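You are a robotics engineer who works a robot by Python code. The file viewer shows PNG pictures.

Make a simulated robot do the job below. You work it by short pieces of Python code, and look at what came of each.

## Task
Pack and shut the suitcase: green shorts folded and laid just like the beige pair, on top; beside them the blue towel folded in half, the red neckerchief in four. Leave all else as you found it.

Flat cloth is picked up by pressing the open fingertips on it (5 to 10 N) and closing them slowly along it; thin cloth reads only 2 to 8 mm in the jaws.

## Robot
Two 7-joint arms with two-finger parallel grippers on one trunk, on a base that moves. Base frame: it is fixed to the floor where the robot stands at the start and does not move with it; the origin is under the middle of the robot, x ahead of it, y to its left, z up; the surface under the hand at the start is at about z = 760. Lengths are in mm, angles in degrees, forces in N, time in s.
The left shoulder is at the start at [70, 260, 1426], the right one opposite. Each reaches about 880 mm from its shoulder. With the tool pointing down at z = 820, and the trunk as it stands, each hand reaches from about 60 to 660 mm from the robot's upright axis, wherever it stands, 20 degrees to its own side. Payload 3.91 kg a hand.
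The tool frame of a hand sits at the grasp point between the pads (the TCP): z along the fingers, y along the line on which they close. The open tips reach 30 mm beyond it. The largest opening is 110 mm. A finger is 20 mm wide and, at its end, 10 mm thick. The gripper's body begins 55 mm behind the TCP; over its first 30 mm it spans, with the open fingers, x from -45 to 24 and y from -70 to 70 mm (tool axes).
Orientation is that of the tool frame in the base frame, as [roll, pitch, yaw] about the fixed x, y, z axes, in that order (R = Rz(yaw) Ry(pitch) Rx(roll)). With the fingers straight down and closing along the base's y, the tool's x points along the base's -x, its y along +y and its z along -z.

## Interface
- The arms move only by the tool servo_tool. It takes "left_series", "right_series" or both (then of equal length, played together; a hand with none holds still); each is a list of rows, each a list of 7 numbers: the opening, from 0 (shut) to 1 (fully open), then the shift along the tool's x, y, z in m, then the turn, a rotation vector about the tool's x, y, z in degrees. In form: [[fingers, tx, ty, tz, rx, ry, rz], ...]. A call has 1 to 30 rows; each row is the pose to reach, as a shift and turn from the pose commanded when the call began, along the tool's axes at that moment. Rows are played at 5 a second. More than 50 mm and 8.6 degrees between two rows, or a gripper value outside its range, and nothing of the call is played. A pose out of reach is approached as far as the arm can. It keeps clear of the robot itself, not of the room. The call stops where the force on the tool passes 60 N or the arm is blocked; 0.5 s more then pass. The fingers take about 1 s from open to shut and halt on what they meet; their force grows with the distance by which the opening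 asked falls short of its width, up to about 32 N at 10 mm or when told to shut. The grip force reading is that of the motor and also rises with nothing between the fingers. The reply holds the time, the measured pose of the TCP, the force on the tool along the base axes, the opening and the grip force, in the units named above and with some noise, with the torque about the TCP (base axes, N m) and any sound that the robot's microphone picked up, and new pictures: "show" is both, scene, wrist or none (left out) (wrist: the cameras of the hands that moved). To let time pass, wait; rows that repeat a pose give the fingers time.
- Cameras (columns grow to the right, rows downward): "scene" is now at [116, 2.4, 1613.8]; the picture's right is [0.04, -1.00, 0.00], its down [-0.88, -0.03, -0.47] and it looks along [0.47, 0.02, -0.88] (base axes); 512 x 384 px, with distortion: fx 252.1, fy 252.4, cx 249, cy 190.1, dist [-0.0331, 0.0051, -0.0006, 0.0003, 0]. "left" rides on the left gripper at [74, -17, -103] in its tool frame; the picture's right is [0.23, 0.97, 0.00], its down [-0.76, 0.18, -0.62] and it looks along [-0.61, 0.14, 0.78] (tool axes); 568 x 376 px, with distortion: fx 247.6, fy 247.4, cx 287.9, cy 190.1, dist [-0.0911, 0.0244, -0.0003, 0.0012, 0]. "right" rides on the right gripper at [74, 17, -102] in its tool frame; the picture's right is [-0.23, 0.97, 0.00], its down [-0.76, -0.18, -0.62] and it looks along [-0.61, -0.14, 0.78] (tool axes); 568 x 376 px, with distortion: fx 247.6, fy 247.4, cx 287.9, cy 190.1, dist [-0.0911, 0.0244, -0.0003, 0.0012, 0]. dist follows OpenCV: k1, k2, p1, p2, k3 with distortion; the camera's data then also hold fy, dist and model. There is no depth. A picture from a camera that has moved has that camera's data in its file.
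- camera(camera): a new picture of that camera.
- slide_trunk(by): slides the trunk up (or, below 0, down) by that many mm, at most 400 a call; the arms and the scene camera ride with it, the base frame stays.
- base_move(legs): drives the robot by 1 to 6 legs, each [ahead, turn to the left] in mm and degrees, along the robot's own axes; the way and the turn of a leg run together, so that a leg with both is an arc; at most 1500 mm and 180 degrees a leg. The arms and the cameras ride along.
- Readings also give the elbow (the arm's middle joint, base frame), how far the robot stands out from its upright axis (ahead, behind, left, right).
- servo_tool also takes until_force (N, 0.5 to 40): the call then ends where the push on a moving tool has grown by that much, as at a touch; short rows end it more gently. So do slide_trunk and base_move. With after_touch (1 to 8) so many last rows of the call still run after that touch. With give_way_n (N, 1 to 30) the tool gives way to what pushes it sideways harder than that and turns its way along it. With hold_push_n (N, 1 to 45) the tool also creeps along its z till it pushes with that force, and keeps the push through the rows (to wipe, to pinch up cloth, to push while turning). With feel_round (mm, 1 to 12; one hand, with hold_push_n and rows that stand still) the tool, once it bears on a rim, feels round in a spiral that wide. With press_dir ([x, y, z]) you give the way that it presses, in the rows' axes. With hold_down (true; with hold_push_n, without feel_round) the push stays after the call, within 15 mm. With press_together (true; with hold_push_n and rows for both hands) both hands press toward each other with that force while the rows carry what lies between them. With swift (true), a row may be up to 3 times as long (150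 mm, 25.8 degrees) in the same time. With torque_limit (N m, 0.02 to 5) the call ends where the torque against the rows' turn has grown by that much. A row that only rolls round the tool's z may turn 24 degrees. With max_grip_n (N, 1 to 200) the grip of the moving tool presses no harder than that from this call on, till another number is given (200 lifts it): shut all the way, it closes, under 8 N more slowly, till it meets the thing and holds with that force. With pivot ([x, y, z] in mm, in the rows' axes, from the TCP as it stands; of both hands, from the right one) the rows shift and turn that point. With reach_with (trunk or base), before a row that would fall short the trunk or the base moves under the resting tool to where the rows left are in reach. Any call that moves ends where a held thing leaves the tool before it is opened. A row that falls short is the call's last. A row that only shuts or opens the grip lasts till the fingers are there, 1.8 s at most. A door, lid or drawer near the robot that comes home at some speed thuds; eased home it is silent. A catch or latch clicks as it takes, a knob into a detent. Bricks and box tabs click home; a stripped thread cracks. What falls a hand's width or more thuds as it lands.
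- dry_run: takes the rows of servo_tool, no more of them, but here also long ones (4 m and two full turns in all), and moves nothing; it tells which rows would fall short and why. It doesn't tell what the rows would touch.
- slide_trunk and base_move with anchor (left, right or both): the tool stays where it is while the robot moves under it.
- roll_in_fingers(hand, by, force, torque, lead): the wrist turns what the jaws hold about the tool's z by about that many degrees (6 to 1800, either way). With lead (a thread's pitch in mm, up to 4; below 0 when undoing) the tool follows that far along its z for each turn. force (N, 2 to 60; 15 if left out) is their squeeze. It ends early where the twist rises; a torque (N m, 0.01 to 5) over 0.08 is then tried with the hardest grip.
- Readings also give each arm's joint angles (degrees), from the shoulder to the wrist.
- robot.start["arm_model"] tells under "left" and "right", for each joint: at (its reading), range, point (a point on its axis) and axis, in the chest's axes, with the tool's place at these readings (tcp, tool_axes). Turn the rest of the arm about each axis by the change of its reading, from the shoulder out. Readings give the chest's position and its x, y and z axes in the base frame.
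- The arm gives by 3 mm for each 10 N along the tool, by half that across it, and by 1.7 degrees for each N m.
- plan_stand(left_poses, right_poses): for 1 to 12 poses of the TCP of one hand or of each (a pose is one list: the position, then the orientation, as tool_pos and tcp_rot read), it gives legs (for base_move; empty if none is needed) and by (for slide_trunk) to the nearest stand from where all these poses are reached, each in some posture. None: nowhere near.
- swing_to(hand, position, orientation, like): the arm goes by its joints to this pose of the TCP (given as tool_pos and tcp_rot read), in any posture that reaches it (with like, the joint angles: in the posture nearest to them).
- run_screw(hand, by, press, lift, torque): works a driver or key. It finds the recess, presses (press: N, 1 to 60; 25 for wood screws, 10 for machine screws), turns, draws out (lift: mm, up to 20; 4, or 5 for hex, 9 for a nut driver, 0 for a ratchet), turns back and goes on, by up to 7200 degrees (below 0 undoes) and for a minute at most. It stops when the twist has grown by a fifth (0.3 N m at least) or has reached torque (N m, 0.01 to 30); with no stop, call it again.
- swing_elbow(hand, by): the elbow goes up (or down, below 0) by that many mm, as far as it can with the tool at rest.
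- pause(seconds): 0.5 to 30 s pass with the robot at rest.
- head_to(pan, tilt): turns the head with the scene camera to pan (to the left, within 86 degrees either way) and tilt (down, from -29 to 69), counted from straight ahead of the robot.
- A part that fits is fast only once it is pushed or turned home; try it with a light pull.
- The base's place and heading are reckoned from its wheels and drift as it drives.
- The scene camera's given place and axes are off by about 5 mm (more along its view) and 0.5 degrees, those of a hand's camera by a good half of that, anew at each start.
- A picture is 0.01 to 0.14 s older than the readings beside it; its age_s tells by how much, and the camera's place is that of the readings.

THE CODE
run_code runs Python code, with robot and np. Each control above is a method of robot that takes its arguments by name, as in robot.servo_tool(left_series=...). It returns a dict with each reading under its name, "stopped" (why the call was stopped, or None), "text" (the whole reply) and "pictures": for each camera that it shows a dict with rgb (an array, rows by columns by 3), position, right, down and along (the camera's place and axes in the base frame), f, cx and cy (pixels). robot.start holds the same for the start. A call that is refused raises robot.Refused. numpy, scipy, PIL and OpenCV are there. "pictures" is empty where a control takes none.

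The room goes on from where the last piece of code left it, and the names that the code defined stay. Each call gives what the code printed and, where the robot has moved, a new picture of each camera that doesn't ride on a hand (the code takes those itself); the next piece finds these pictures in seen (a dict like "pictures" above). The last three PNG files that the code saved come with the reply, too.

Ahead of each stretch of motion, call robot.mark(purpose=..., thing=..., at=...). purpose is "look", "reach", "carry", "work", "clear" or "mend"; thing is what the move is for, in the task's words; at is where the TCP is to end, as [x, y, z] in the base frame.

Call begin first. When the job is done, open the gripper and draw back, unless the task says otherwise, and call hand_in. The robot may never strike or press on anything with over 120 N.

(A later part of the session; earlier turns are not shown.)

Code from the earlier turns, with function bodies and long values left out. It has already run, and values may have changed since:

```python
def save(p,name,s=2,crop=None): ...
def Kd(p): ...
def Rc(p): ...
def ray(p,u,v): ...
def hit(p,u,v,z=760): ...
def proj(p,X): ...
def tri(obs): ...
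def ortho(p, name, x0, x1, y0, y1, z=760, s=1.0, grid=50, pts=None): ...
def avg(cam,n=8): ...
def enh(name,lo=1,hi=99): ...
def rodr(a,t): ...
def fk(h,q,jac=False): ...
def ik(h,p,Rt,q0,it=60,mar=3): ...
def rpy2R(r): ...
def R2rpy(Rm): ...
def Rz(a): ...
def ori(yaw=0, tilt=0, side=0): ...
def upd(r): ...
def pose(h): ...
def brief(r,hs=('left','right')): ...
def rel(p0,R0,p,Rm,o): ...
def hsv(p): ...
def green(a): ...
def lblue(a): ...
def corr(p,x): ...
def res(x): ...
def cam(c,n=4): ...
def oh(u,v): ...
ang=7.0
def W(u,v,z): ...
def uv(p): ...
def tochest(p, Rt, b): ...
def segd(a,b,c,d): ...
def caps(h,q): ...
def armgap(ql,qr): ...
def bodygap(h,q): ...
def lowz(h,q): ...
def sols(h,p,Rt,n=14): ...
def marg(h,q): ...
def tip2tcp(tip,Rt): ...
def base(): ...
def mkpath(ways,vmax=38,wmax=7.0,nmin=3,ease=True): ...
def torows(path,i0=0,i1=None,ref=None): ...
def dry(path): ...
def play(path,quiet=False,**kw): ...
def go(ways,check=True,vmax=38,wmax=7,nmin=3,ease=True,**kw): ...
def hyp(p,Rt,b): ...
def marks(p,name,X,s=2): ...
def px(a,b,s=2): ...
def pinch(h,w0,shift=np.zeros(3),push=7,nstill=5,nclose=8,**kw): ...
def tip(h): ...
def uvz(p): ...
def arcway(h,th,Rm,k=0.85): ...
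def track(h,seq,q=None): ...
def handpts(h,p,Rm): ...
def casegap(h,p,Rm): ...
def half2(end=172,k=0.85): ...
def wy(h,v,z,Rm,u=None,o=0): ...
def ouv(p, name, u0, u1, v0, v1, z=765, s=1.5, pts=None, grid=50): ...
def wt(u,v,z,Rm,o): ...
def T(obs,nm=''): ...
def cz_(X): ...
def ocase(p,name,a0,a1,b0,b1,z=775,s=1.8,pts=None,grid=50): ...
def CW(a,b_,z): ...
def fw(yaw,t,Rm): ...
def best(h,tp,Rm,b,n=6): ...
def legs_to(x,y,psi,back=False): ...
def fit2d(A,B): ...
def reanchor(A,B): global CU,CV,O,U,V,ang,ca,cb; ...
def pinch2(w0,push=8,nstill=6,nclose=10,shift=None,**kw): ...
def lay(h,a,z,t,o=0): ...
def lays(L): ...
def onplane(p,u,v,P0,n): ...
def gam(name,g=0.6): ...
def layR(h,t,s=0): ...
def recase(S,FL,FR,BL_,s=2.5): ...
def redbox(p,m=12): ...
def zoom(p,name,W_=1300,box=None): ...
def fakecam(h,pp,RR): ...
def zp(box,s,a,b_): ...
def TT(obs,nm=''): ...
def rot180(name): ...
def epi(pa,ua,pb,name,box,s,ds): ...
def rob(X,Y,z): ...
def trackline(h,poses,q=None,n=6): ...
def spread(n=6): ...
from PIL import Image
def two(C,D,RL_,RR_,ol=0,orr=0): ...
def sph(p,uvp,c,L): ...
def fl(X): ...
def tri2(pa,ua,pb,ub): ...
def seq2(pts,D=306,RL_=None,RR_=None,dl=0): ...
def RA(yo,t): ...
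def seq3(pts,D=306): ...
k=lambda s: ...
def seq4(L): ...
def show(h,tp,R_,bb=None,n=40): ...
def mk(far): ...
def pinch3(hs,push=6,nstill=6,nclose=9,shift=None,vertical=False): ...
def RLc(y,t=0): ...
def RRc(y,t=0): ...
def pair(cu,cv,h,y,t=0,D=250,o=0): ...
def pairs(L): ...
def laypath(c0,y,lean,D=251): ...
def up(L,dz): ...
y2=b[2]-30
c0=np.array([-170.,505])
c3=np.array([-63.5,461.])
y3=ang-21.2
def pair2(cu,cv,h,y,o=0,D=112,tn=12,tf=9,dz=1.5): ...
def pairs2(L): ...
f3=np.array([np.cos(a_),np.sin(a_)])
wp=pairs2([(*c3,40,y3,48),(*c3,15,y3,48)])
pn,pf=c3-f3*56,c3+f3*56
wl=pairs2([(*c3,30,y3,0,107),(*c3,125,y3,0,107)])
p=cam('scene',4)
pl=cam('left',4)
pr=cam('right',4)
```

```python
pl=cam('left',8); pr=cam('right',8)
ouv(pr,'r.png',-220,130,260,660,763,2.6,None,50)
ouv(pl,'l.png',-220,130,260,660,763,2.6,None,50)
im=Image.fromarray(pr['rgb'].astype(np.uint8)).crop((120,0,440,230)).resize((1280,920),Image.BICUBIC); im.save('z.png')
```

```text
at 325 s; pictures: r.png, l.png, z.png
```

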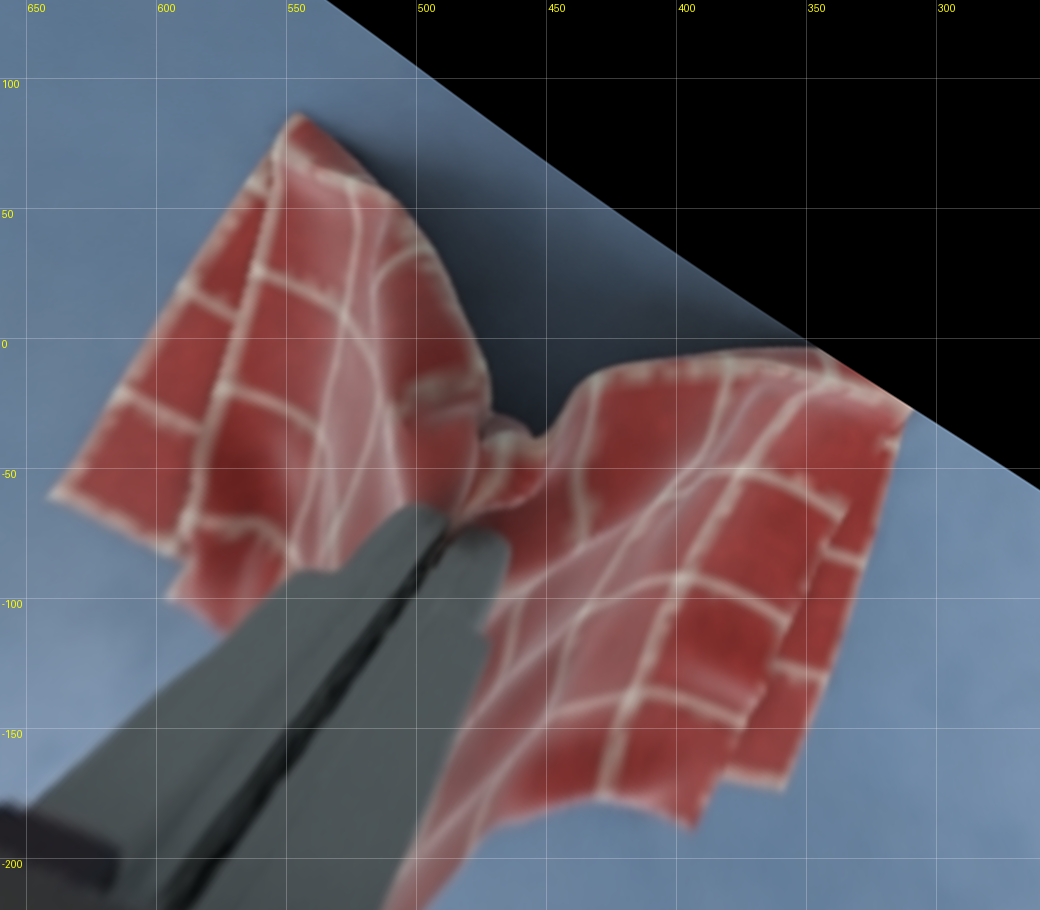

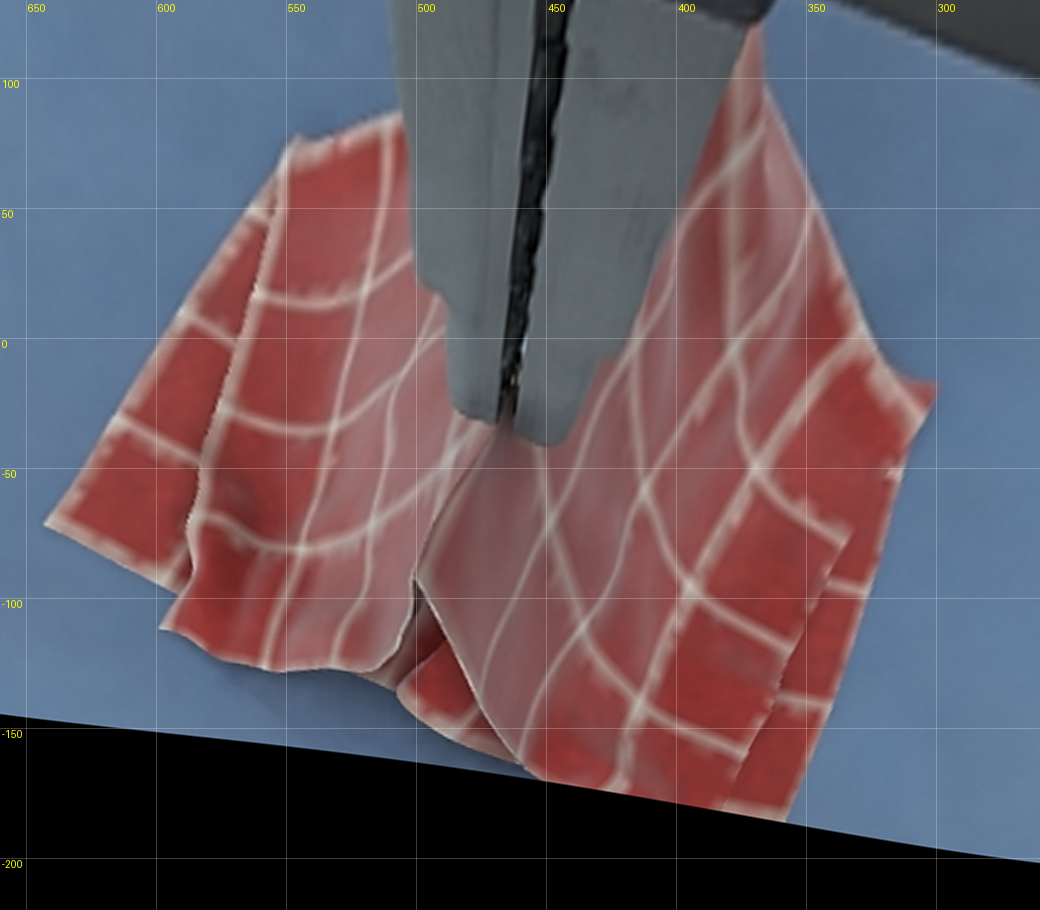

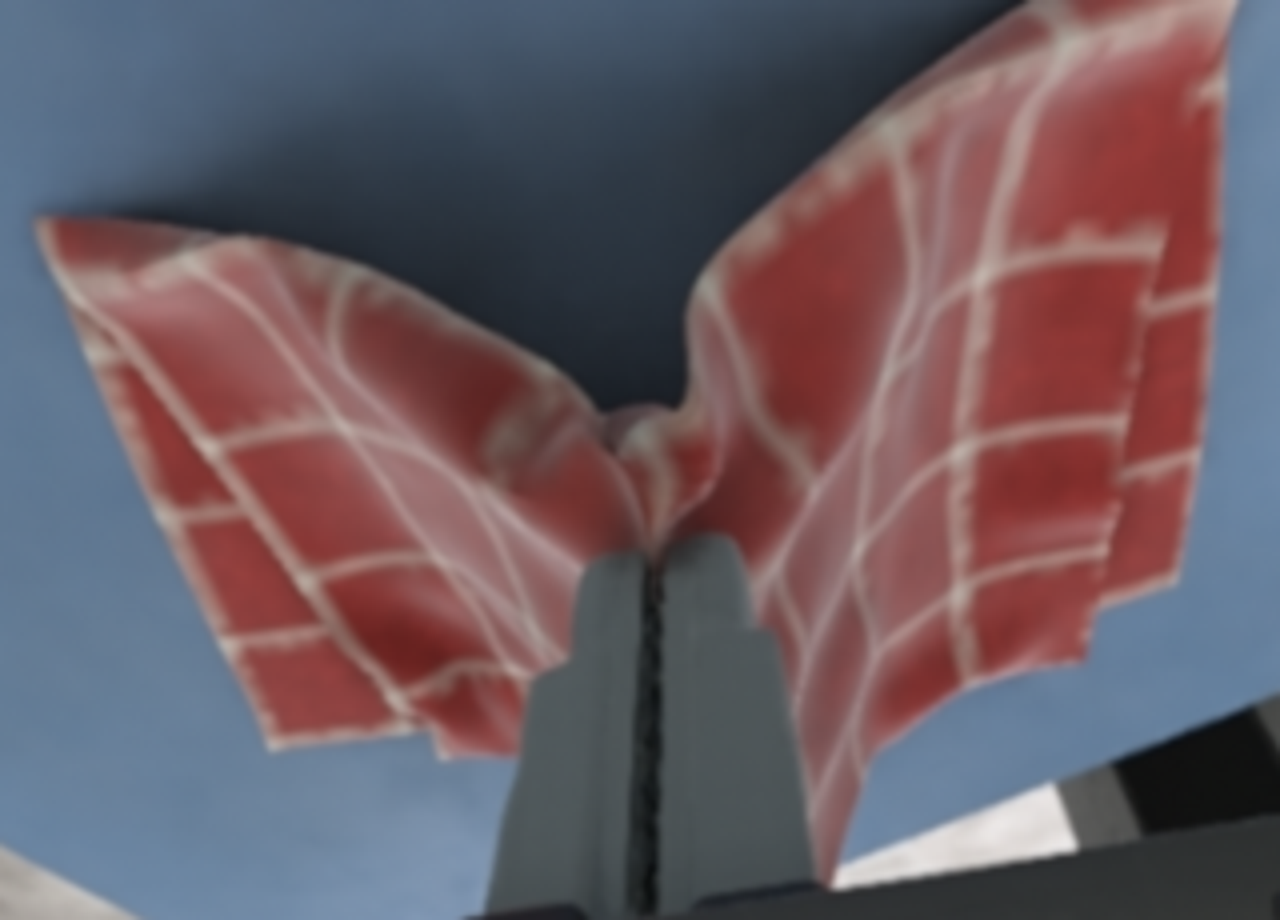

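```python
wl=pairs2([(*(c3+f3*32),112,y3,0,107,12,4),(*(c3+f3*42),70,y3,0,107,14,2)])
robot.mark(purpose="mend",thing="red neckerchief",at=[float(x) for x in wl['right'][-1][0]])
r=go(wl,vmax=12)
p=cam('scene',4); save(p,'s.png',2.5)
pl=cam('left',6); pr=cam('right',6)
ouv(pr,'r.png',-220,130,260,660,763,2.6,None,50)
ouv(pl,'l.png',-220,130,260,660,763,2.6,None,50)
```

```text
t 326.8 stopped None base [-15.8, 195.4, 13.1] chest z 1262.4
  left [438.0, 342.9, 860.2] [-180.0, 13.7, 164.3] F [0.3, 0.3, 0.3] open 1.9 31.6 q [81.5, 9.0, -108.6, 101.4, -65.2, -24.2, 150.7] elb [350.0, 581.0, 1197.0]
  right [548.7, 311.3, 861.7] [-179.9, 2.1, -15.7] F [0.3, 0.5, 0.4] open 1.9 31.7 q [87.6, -7.1, -122.4, 59.1, -60.1, 15.8, 9.6] elb [458.0, 115.0, 1230.1]
  # left joints allow a turn about the tool's z of: [340.0, -20.0]
  # right joints allow a turn about the tool's z of: [180.0, -200.0]
  rows 8 err {'left': [0.4, -0.2, -0.4], 'right': [0.2, -0.3, 0.2]}
at 327 s; pictures: scene, s.png, r.png, l.png
```

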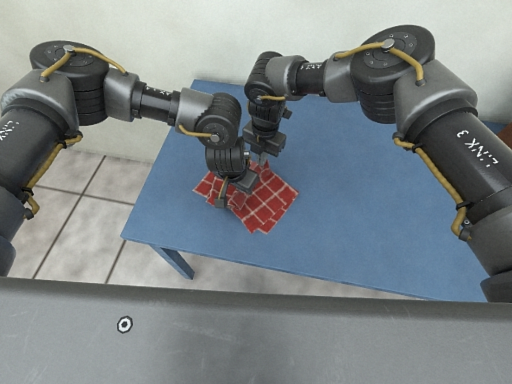

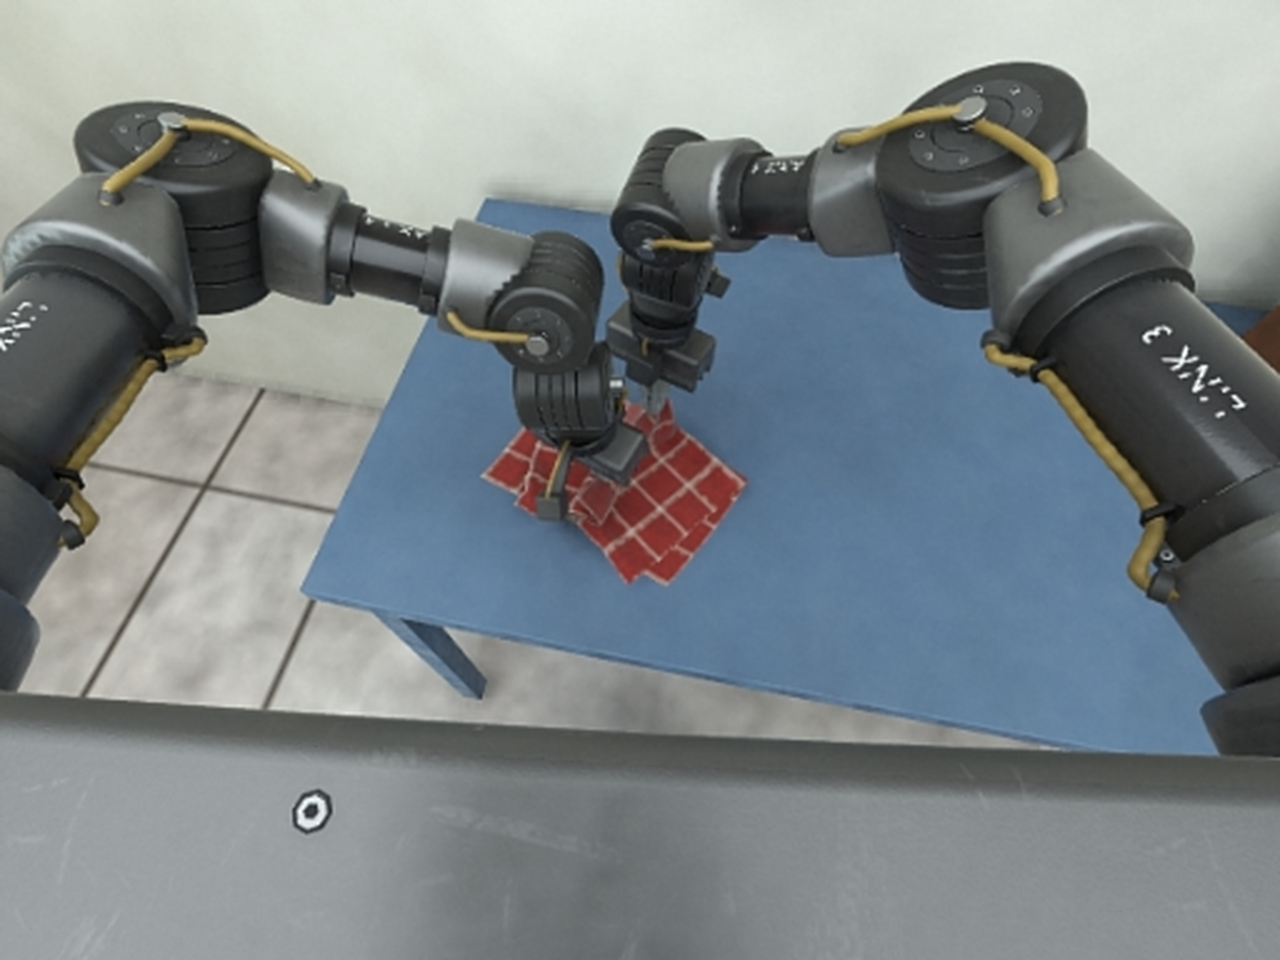

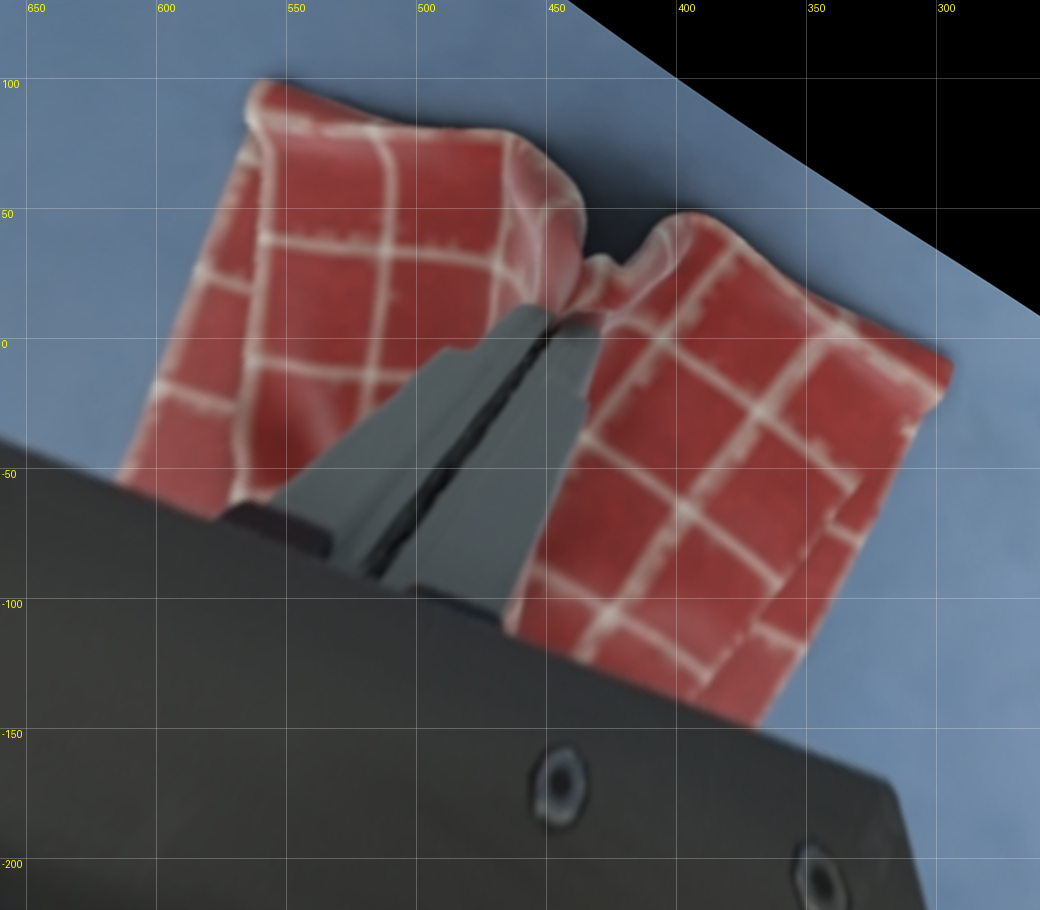

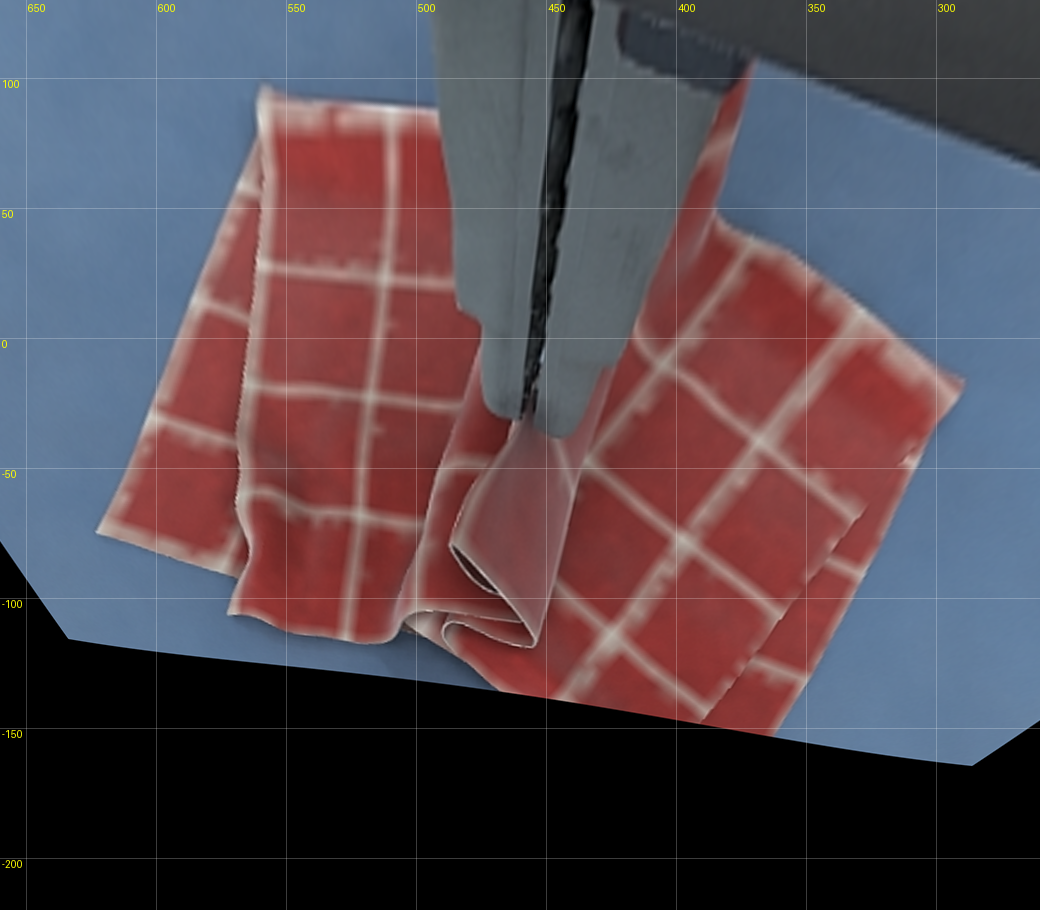

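```python
cq=c3+f3*42
w=pairs2([(*cq,42,y3,0,107,14,2),(*cq,42,y3,26,107,14,2),(*cq,80,y3,30,112,14,2)])
r=go(w,vmax=14)
yl=ang-6; yr=ang-32
PL=np.array([80.,514]); PR=np.array([6.,333])
w={'left':[wt(-35,520,845,ori(y3-35,10),32),wt(55,520,825,RLc(yl+10),32),wt(*PL,795,RLc(yl),32)],
   'right':[wt(25,370,845,ori(y3+180-35,0),32),wt(8,338,825,RRc(yr+10),32),wt(*PR,795,RRc(yr),32)]}
robot.mark(purpose="mend",thing="red neckerchief",at=[float(x) for x in w['right'][-1][0]])
print(dry(mkpath(w,22,8)))
w_={'left':w['left']+[wt(*PL,761,RLc(yl),32)],'right':w['right']+[wt(*PR,761,RRc(yr),32)]}
print(dry(mkpath(w_,22,8)))
```

```text
t 328.4 stopped None base [-15.8, 195.4, 13.1] chest z 1261.8
  left [435.3, 344.0, 870.8] [179.8, 13.9, 164.0] F [0.4, 0.6, 0.2] open 28.4 0.0 q [82.7, 9.3, -108.1, 103.3, -66.4, -23.9, 152.3] elb [350.0, 583.0, 1204.0]
  right [550.7, 311.5, 871.6] [179.7, 2.0, -15.7] F [0.0, 0.6, 0.8] open 29.4 0.1 q [88.6, -7.3, -121.8, 58.9, -61.5, 16.4, 9.2] elb [458.0, 117.0, 1236.0]
  # left joints allow a turn about the tool's z of: [340.0, -20.0]
  # right joints allow a turn about the tool's z of: [180.0, -200.0]
  rows 6 err {'left': [0.1, 0.2, 0.2], 'right': [-0.3, 0.6, 0.1]}
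every row is in reach
every row is in reach
at 328 s; pictures: scene
```

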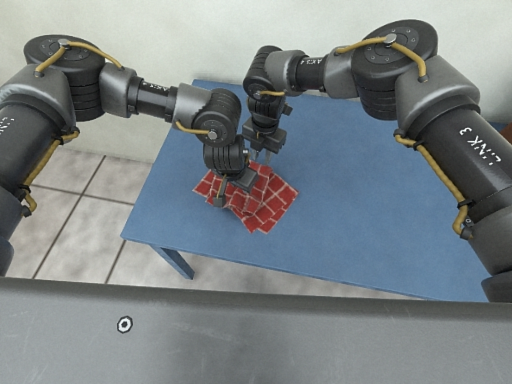

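```python
r=go(w,vmax=22,wmax=8)
p=cam('scene',4); save(p,'s.png',2.5)
pl=cam('left',6); pr=cam('right',6)
ouv(pl,'l.png',-20,160,420,600,764,5,None,20)
ouv(pr,'r.png',-80,100,260,440,764,5,None,20)
```

```text
t 332.1 stopped None base [-15.8, 195.4, 13.1] chest z 1263.4
  left [594.0, 403.1, 824.7] [180.0, 0.3, 89.1] F [-0.4, -0.1, 0.1] open 31.5 0.0 q [79.4, -13.9, -135.4, 27.9, -56.6, 30.8, 41.3] elb [362.0, 438.0, 1175.0]
  right [536.0, 216.6, 825.2] [-179.9, 0.0, -116.8] F [-0.2, 0.4, 0.4] open 32.5 0.0 q [77.0, 10.5, -103.9, 74.4, -71.0, -8.1, 104.2] elb [478.0, 5.0, 1172.0]
  # left joints allow a turn about the tool's z of: [230.0, -140.0]
  # right joints allow a turn about the tool's z of: [70.0, -300.0]
  rows 16 err {'left': [0.4, -1.0, -0.3], 'right': [-0.8, -0.4, 0.2]}
at 332 s; pictures: scene, s.png, l.png, r.png
```

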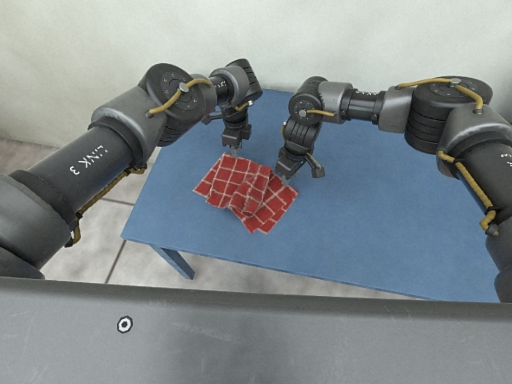

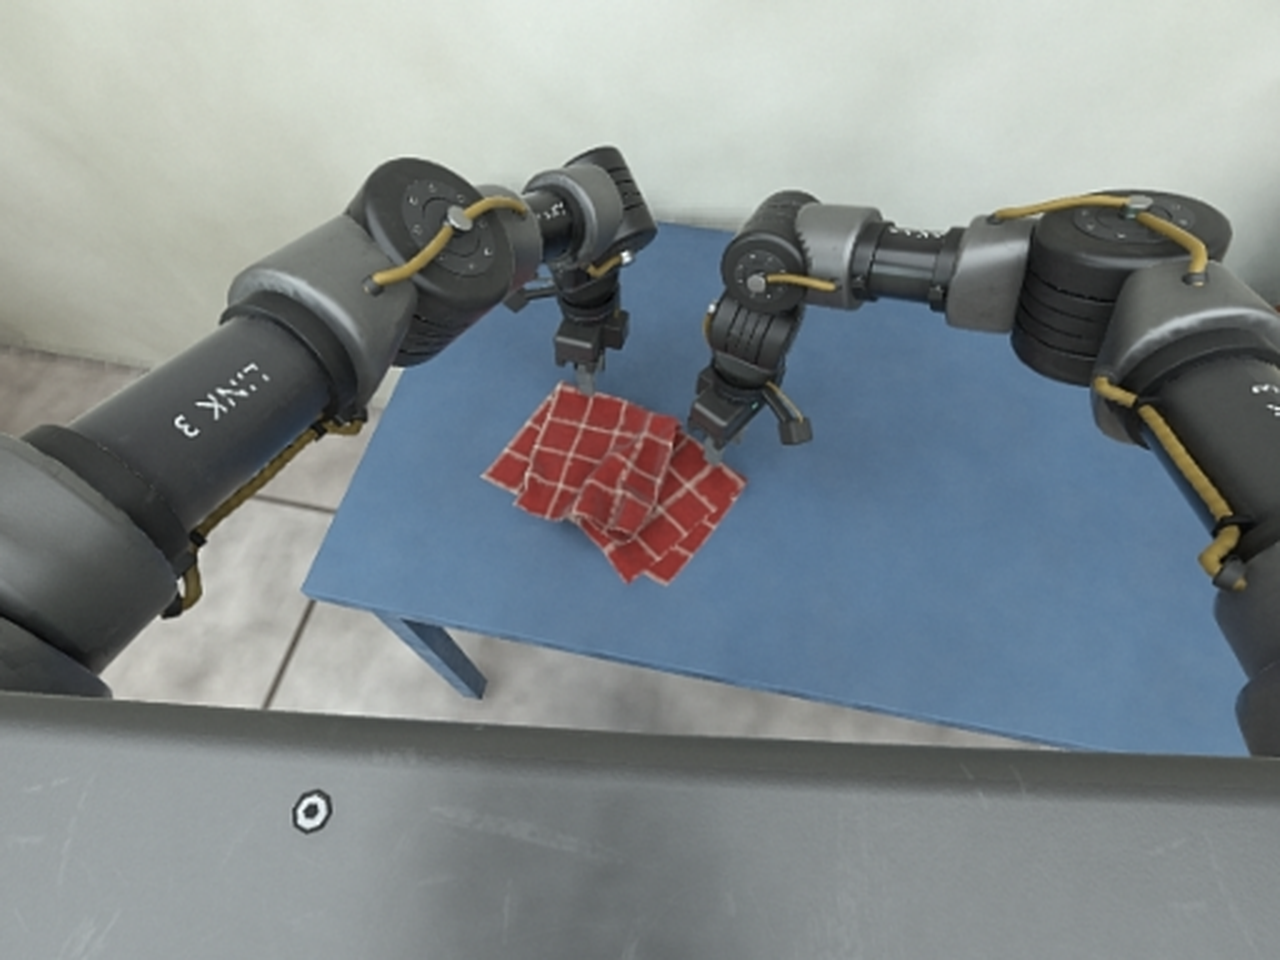

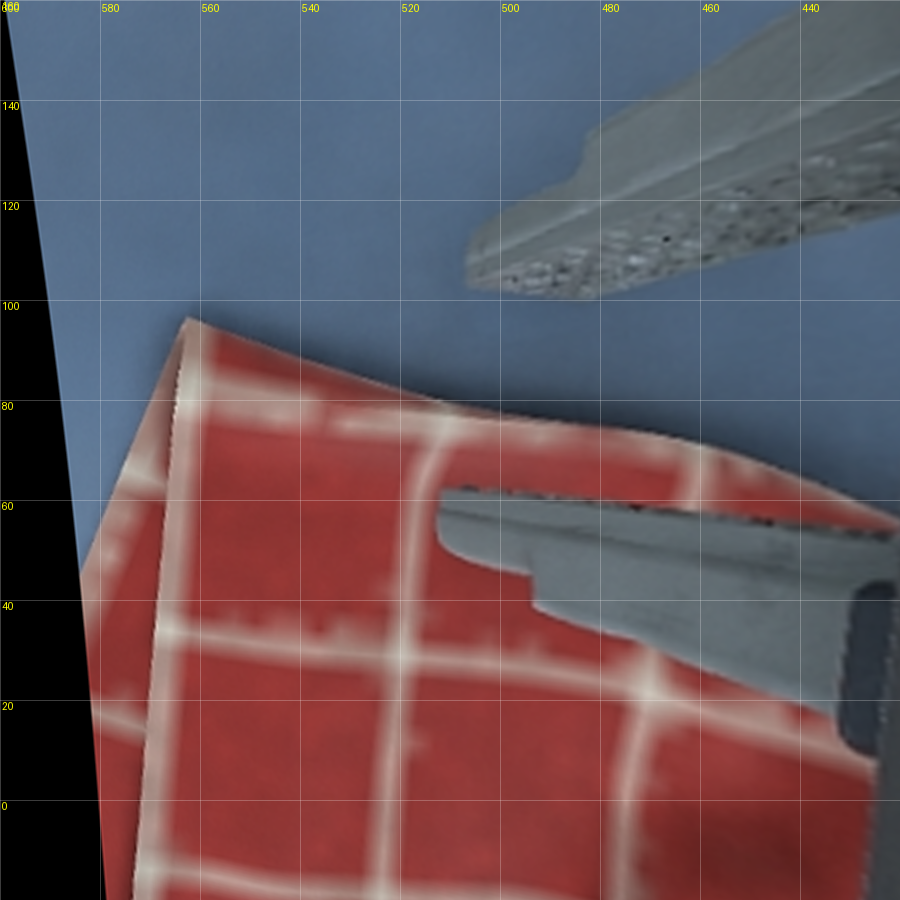

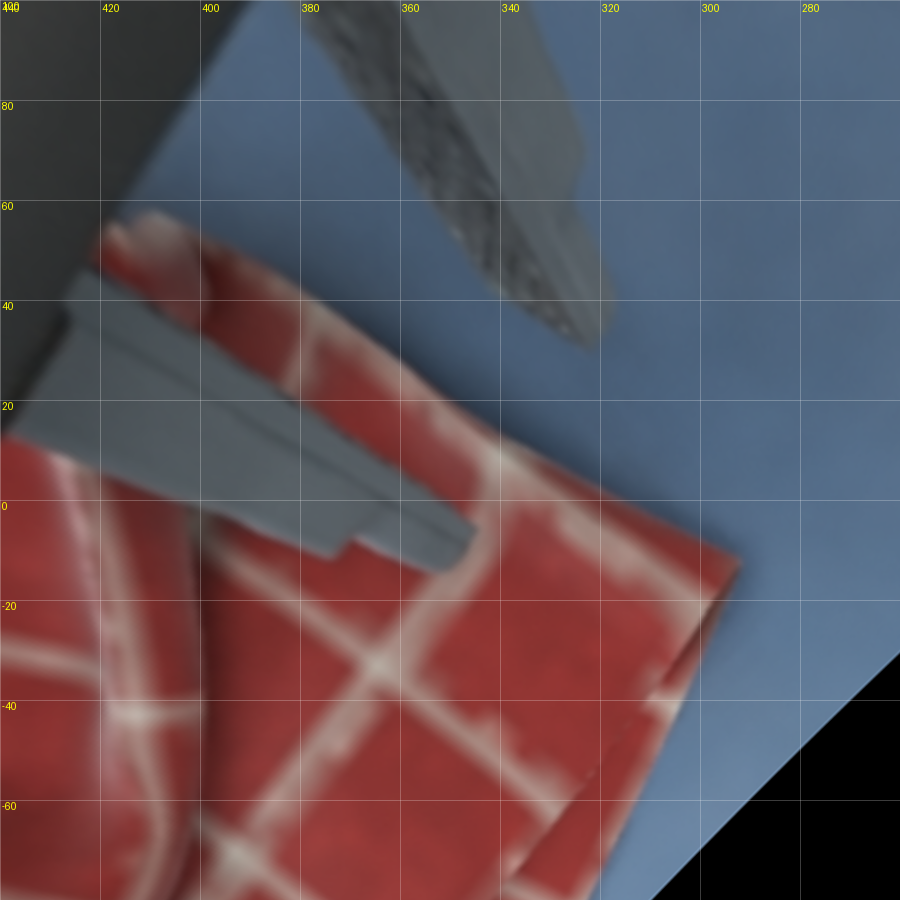

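```python
PL=np.array([76.,508]); PR=np.array([9.,342])
w={'left':[wt(*PL,773,RLc(yl),36)],'right':[wt(*PR,773,RRc(yr),36)]}
r=go(w,vmax=10)
def fdir(y): return np.array([np.cos(np.radians(y)),np.sin(np.radians(y)),0])
r=pinch3(('left','right'),6,6,8,{'left':-fdir(yl)*6,'right':-fdir(yr)*6})
print(uvz(tip('left')),uvz(tip('right')))
pl=cam('left',4); pr=cam('right',4); save(pl,'l.png',2); save(pr,'r.png',2)
```

```text
t 333.3 stopped None base [-15.8, 195.4, 13.1] chest z 1263.3
  left [590.5, 397.9, 803.4] [179.7, -0.3, 89.2] F [0.1, 0.3, -0.4] open 35.4 0.0 q [76.3, -15.9, -139.1, 24.0, -54.5, 32.2, 42.6] elb [356.0, 424.0, 1156.0]
  right [539.6, 226.3, 802.3] [-179.9, -0.1, -116.7] F [0.2, 0.6, 0.4] open 35.4 0.0 q [74.9, 7.9, -105.0, 68.4, -68.8, -7.8, 101.0] elb [472.0, 21.0, 1157.0]
  # left joints allow a turn about the tool's z of: [220.0, -130.0]
  # right joints allow a turn about the tool's z of: [80.0, -290.0]
  rows 3 err {'left': [0.3, 0.1, 0.4], 'right': [0.7, 0.1, -0.7]}
t 339.8 stopped None base [-15.8, 195.3, 13.1] chest z 1263.4
  left [584.7, 397.6, 791.2] [179.9, -0.1, 89.4] F [-0.1, -0.6, 6.8] open 1.9 32.6 q [74.6, -16.1, -139.7, 22.8, -53.6, 32.3, 42.7] elb [352.0, 423.0, 1146.0]
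  right [534.0, 229.3, 791.7] [180.0, 0.3, -116.7] F [1.2, -0.4, 6.8] open 1.9 17.8 q [73.5, 7.5, -105.0, 67.6, -67.8, -8.8, 100.5] elb [469.0, 23.0, 1148.0]
  # left joints allow a turn about the tool's z of: [220.0, -130.0]
  # right joints allow a turn about the tool's z of: [80.0, -290.0]
[ 70.6 508.4 761.2] [  4.5 345.6 761.7]
at 340 s; pictures: scene, l.png, r.png
```

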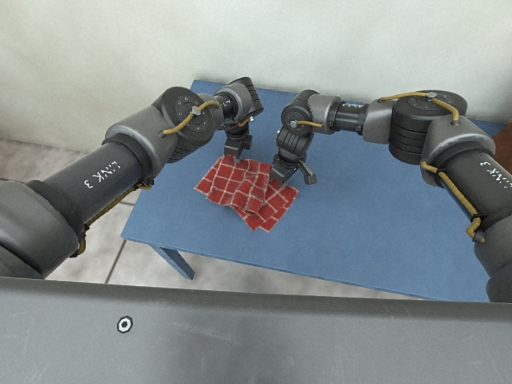

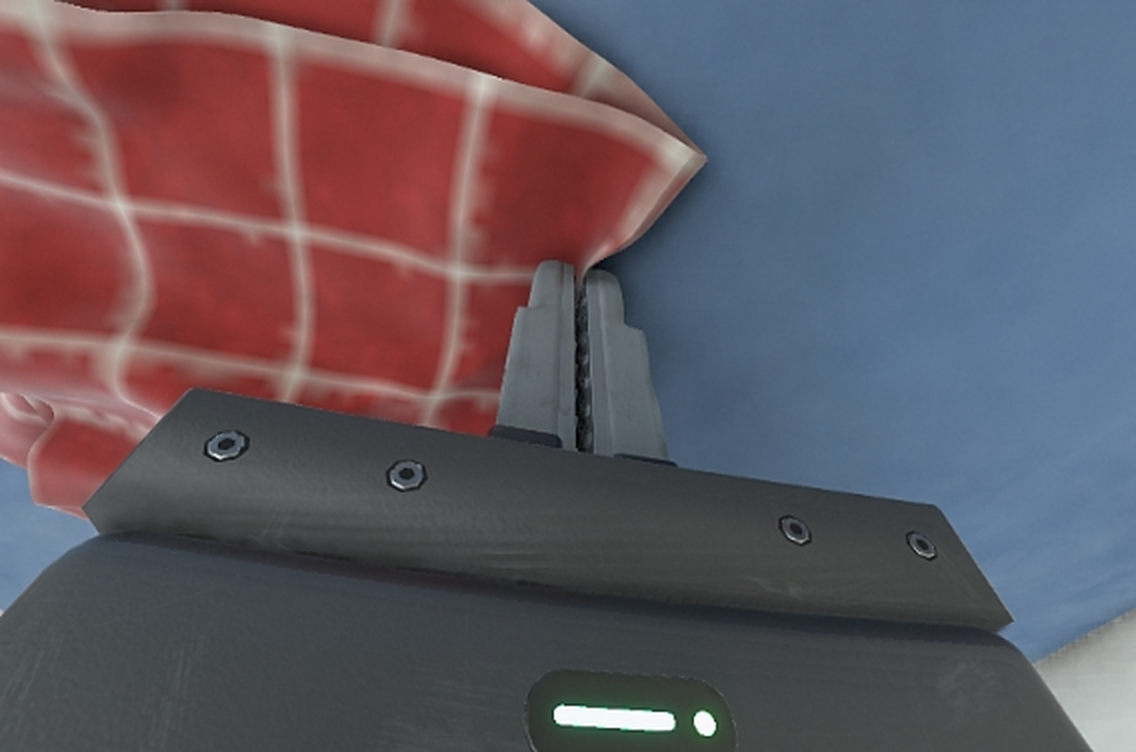

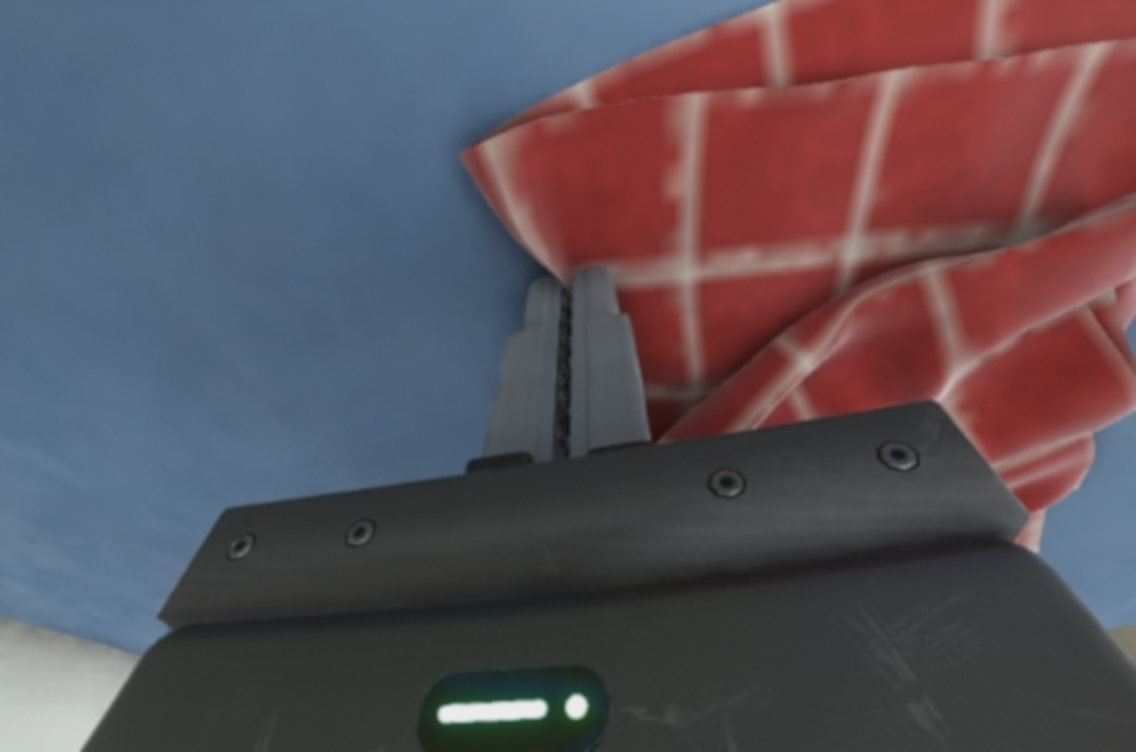

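```python
w=pairs([(36,428,35,y2,0,182),(15,438,125,y2,0,235),(-45,460,215,y2,0,260),(-115,484,238,y2,0,264),(*c0,222,y2,0,264)])
w['left'][0]=wt(70,511,795,RLc(yl-4),0); w['right'][0]=wt(2,342,795,RRc(yr+3),0)
print(dry(mkpath(w,22,8)))
r=go(w,vmax=22)
p=cam('scene',6); save(p,'s.png',2.5)
pl=cam('left',4); pr=cam('right',4); save(pl,'l.png',2); save(pr,'r.png',2)
```

```text
every row is in reach
t 344.5 stopped None base [-15.8, 195.4, 13.1] chest z 1261.9
  left [383.4, 498.5, 1009.4] [-179.9, 0.0, 73.2] F [-0.2, 0.0, -0.1] open 1.9 32.4 q [107.6, 28.9, -113.8, 119.4, -69.5, 6.2, 58.3] elb [281.0, 696.0, 1354.0]
  right [307.9, 246.5, 1010.1] [180.0, -0.1, -107.1] F [0.3, 0.4, 0.3] open 1.9 18.6 q [104.9, -1.8, -102.5, 129.6, -70.6, 3.5, 160.6] elb [460.0, 84.0, 1353.0]
  # left joints allow a turn about the tool's z of: [230.0, -110.0]
  # right joints allow a turn about the tool's z of: [10.0, -330.0]
  rows 21 err {'left': [-0.5, 0.3, -2.6], 'right': [0.7, 0.9, -1.9]}
at 346 s; pictures: scene, s.png, l.png, r.png
```

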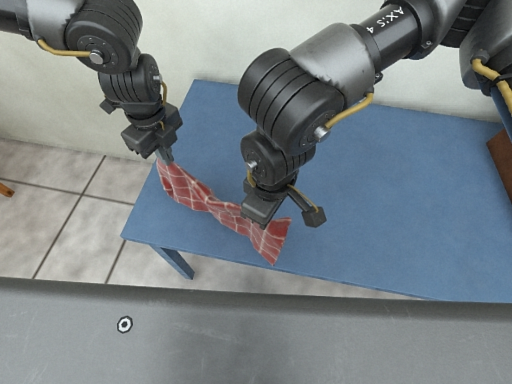

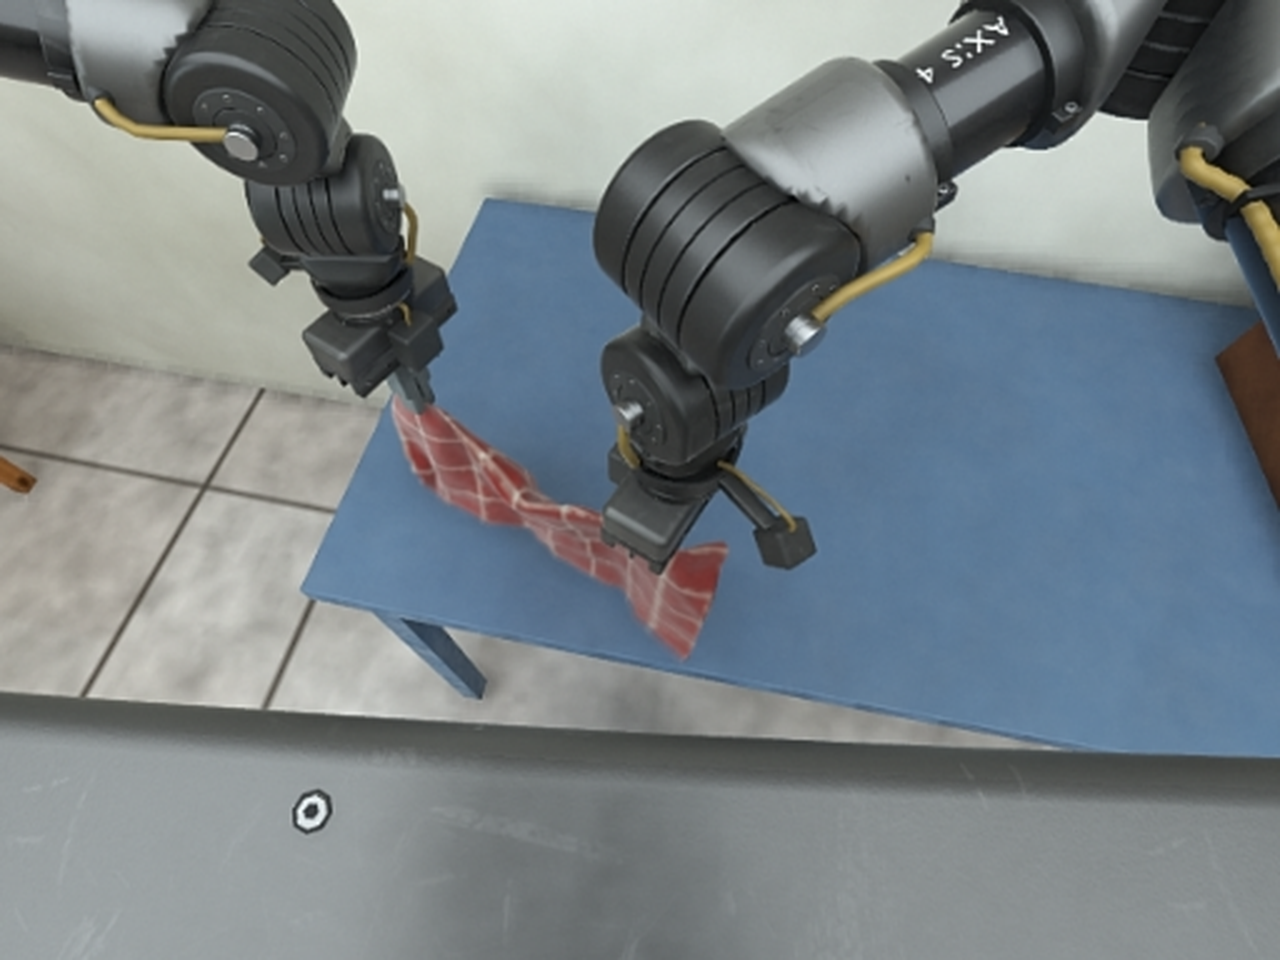

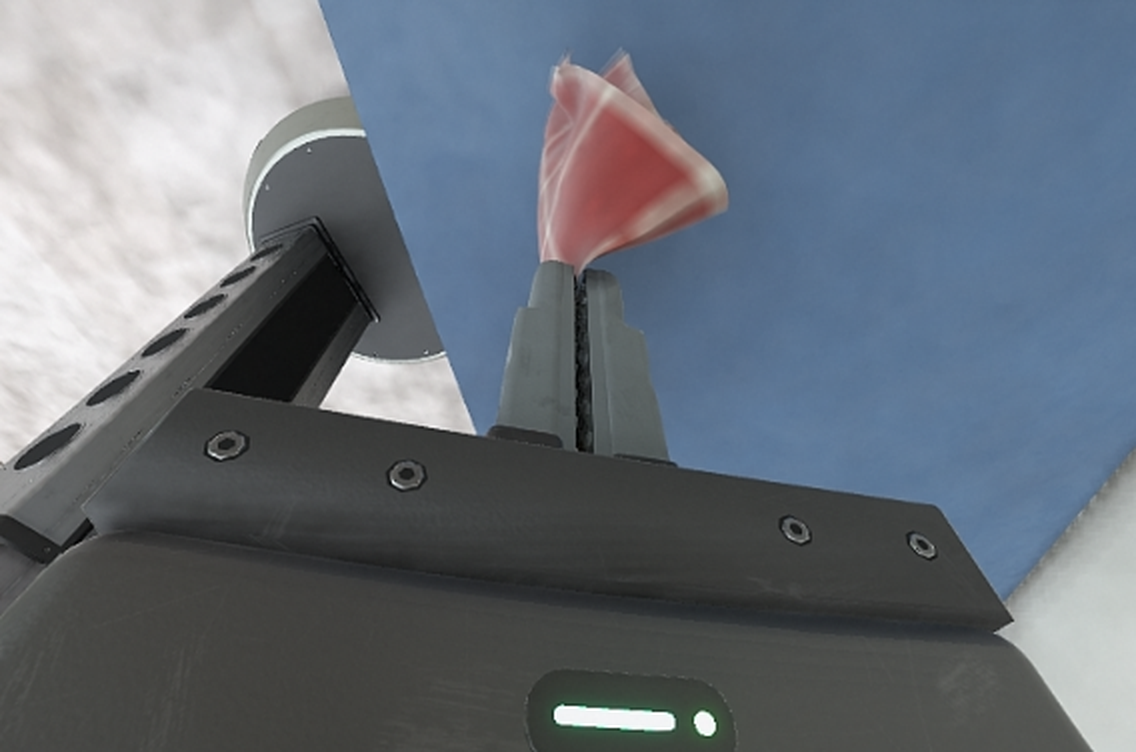

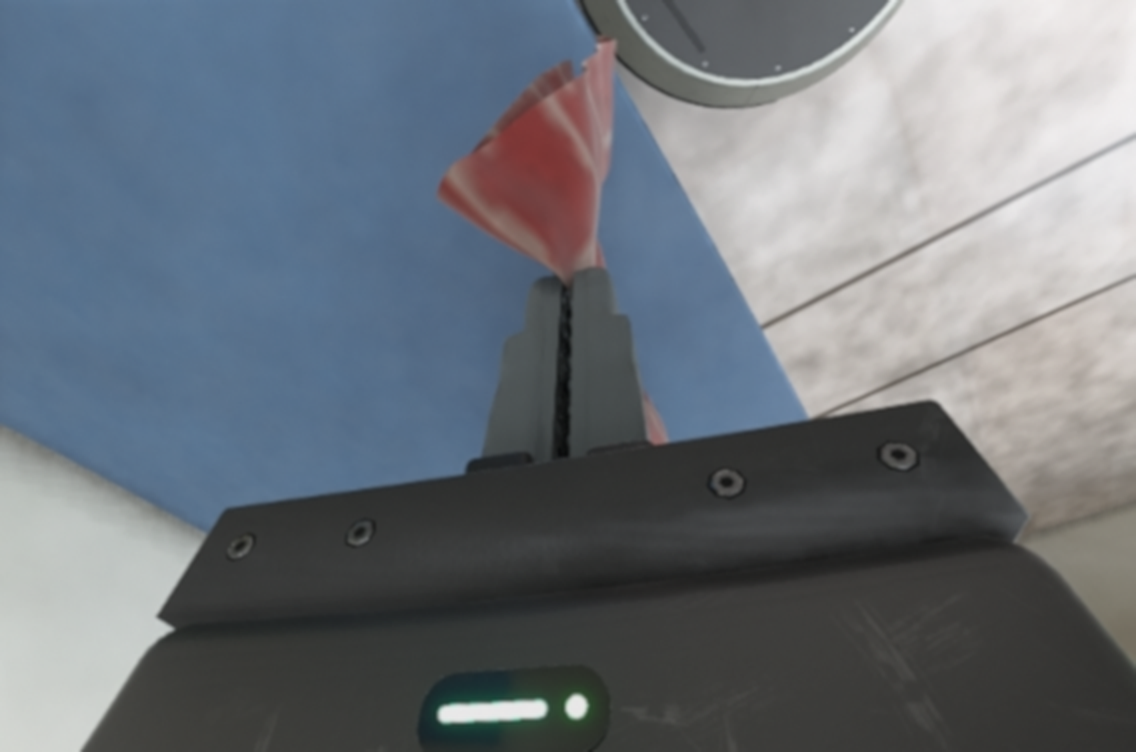

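```python
p=cam('scene',8)
im=Image.fromarray(p['rgb'].astype(np.uint8)).crop((145,145,305,275)).resize((1280,1040),Image.BICUBIC); im.save('z.png')
pl=cam('left',4); pr=cam('right',4); save(pl,'l.png',2); save(pr,'r.png',2)
print(proj(p,tip('left')),proj(p,tip('right')),proj(p,(tip('left')+tip('right'))/2),proj(p,(tip('left')+tip('right'))/2-[0,0,30]))
```

```text
[[166.70509566 161.00809298]] [[264.93655513 218.28674536]] [[212.54612545 187.77922048]] [[214.08299865 194.49272052]]
at 347 s; pictures: z.png, l.png, r.png
```

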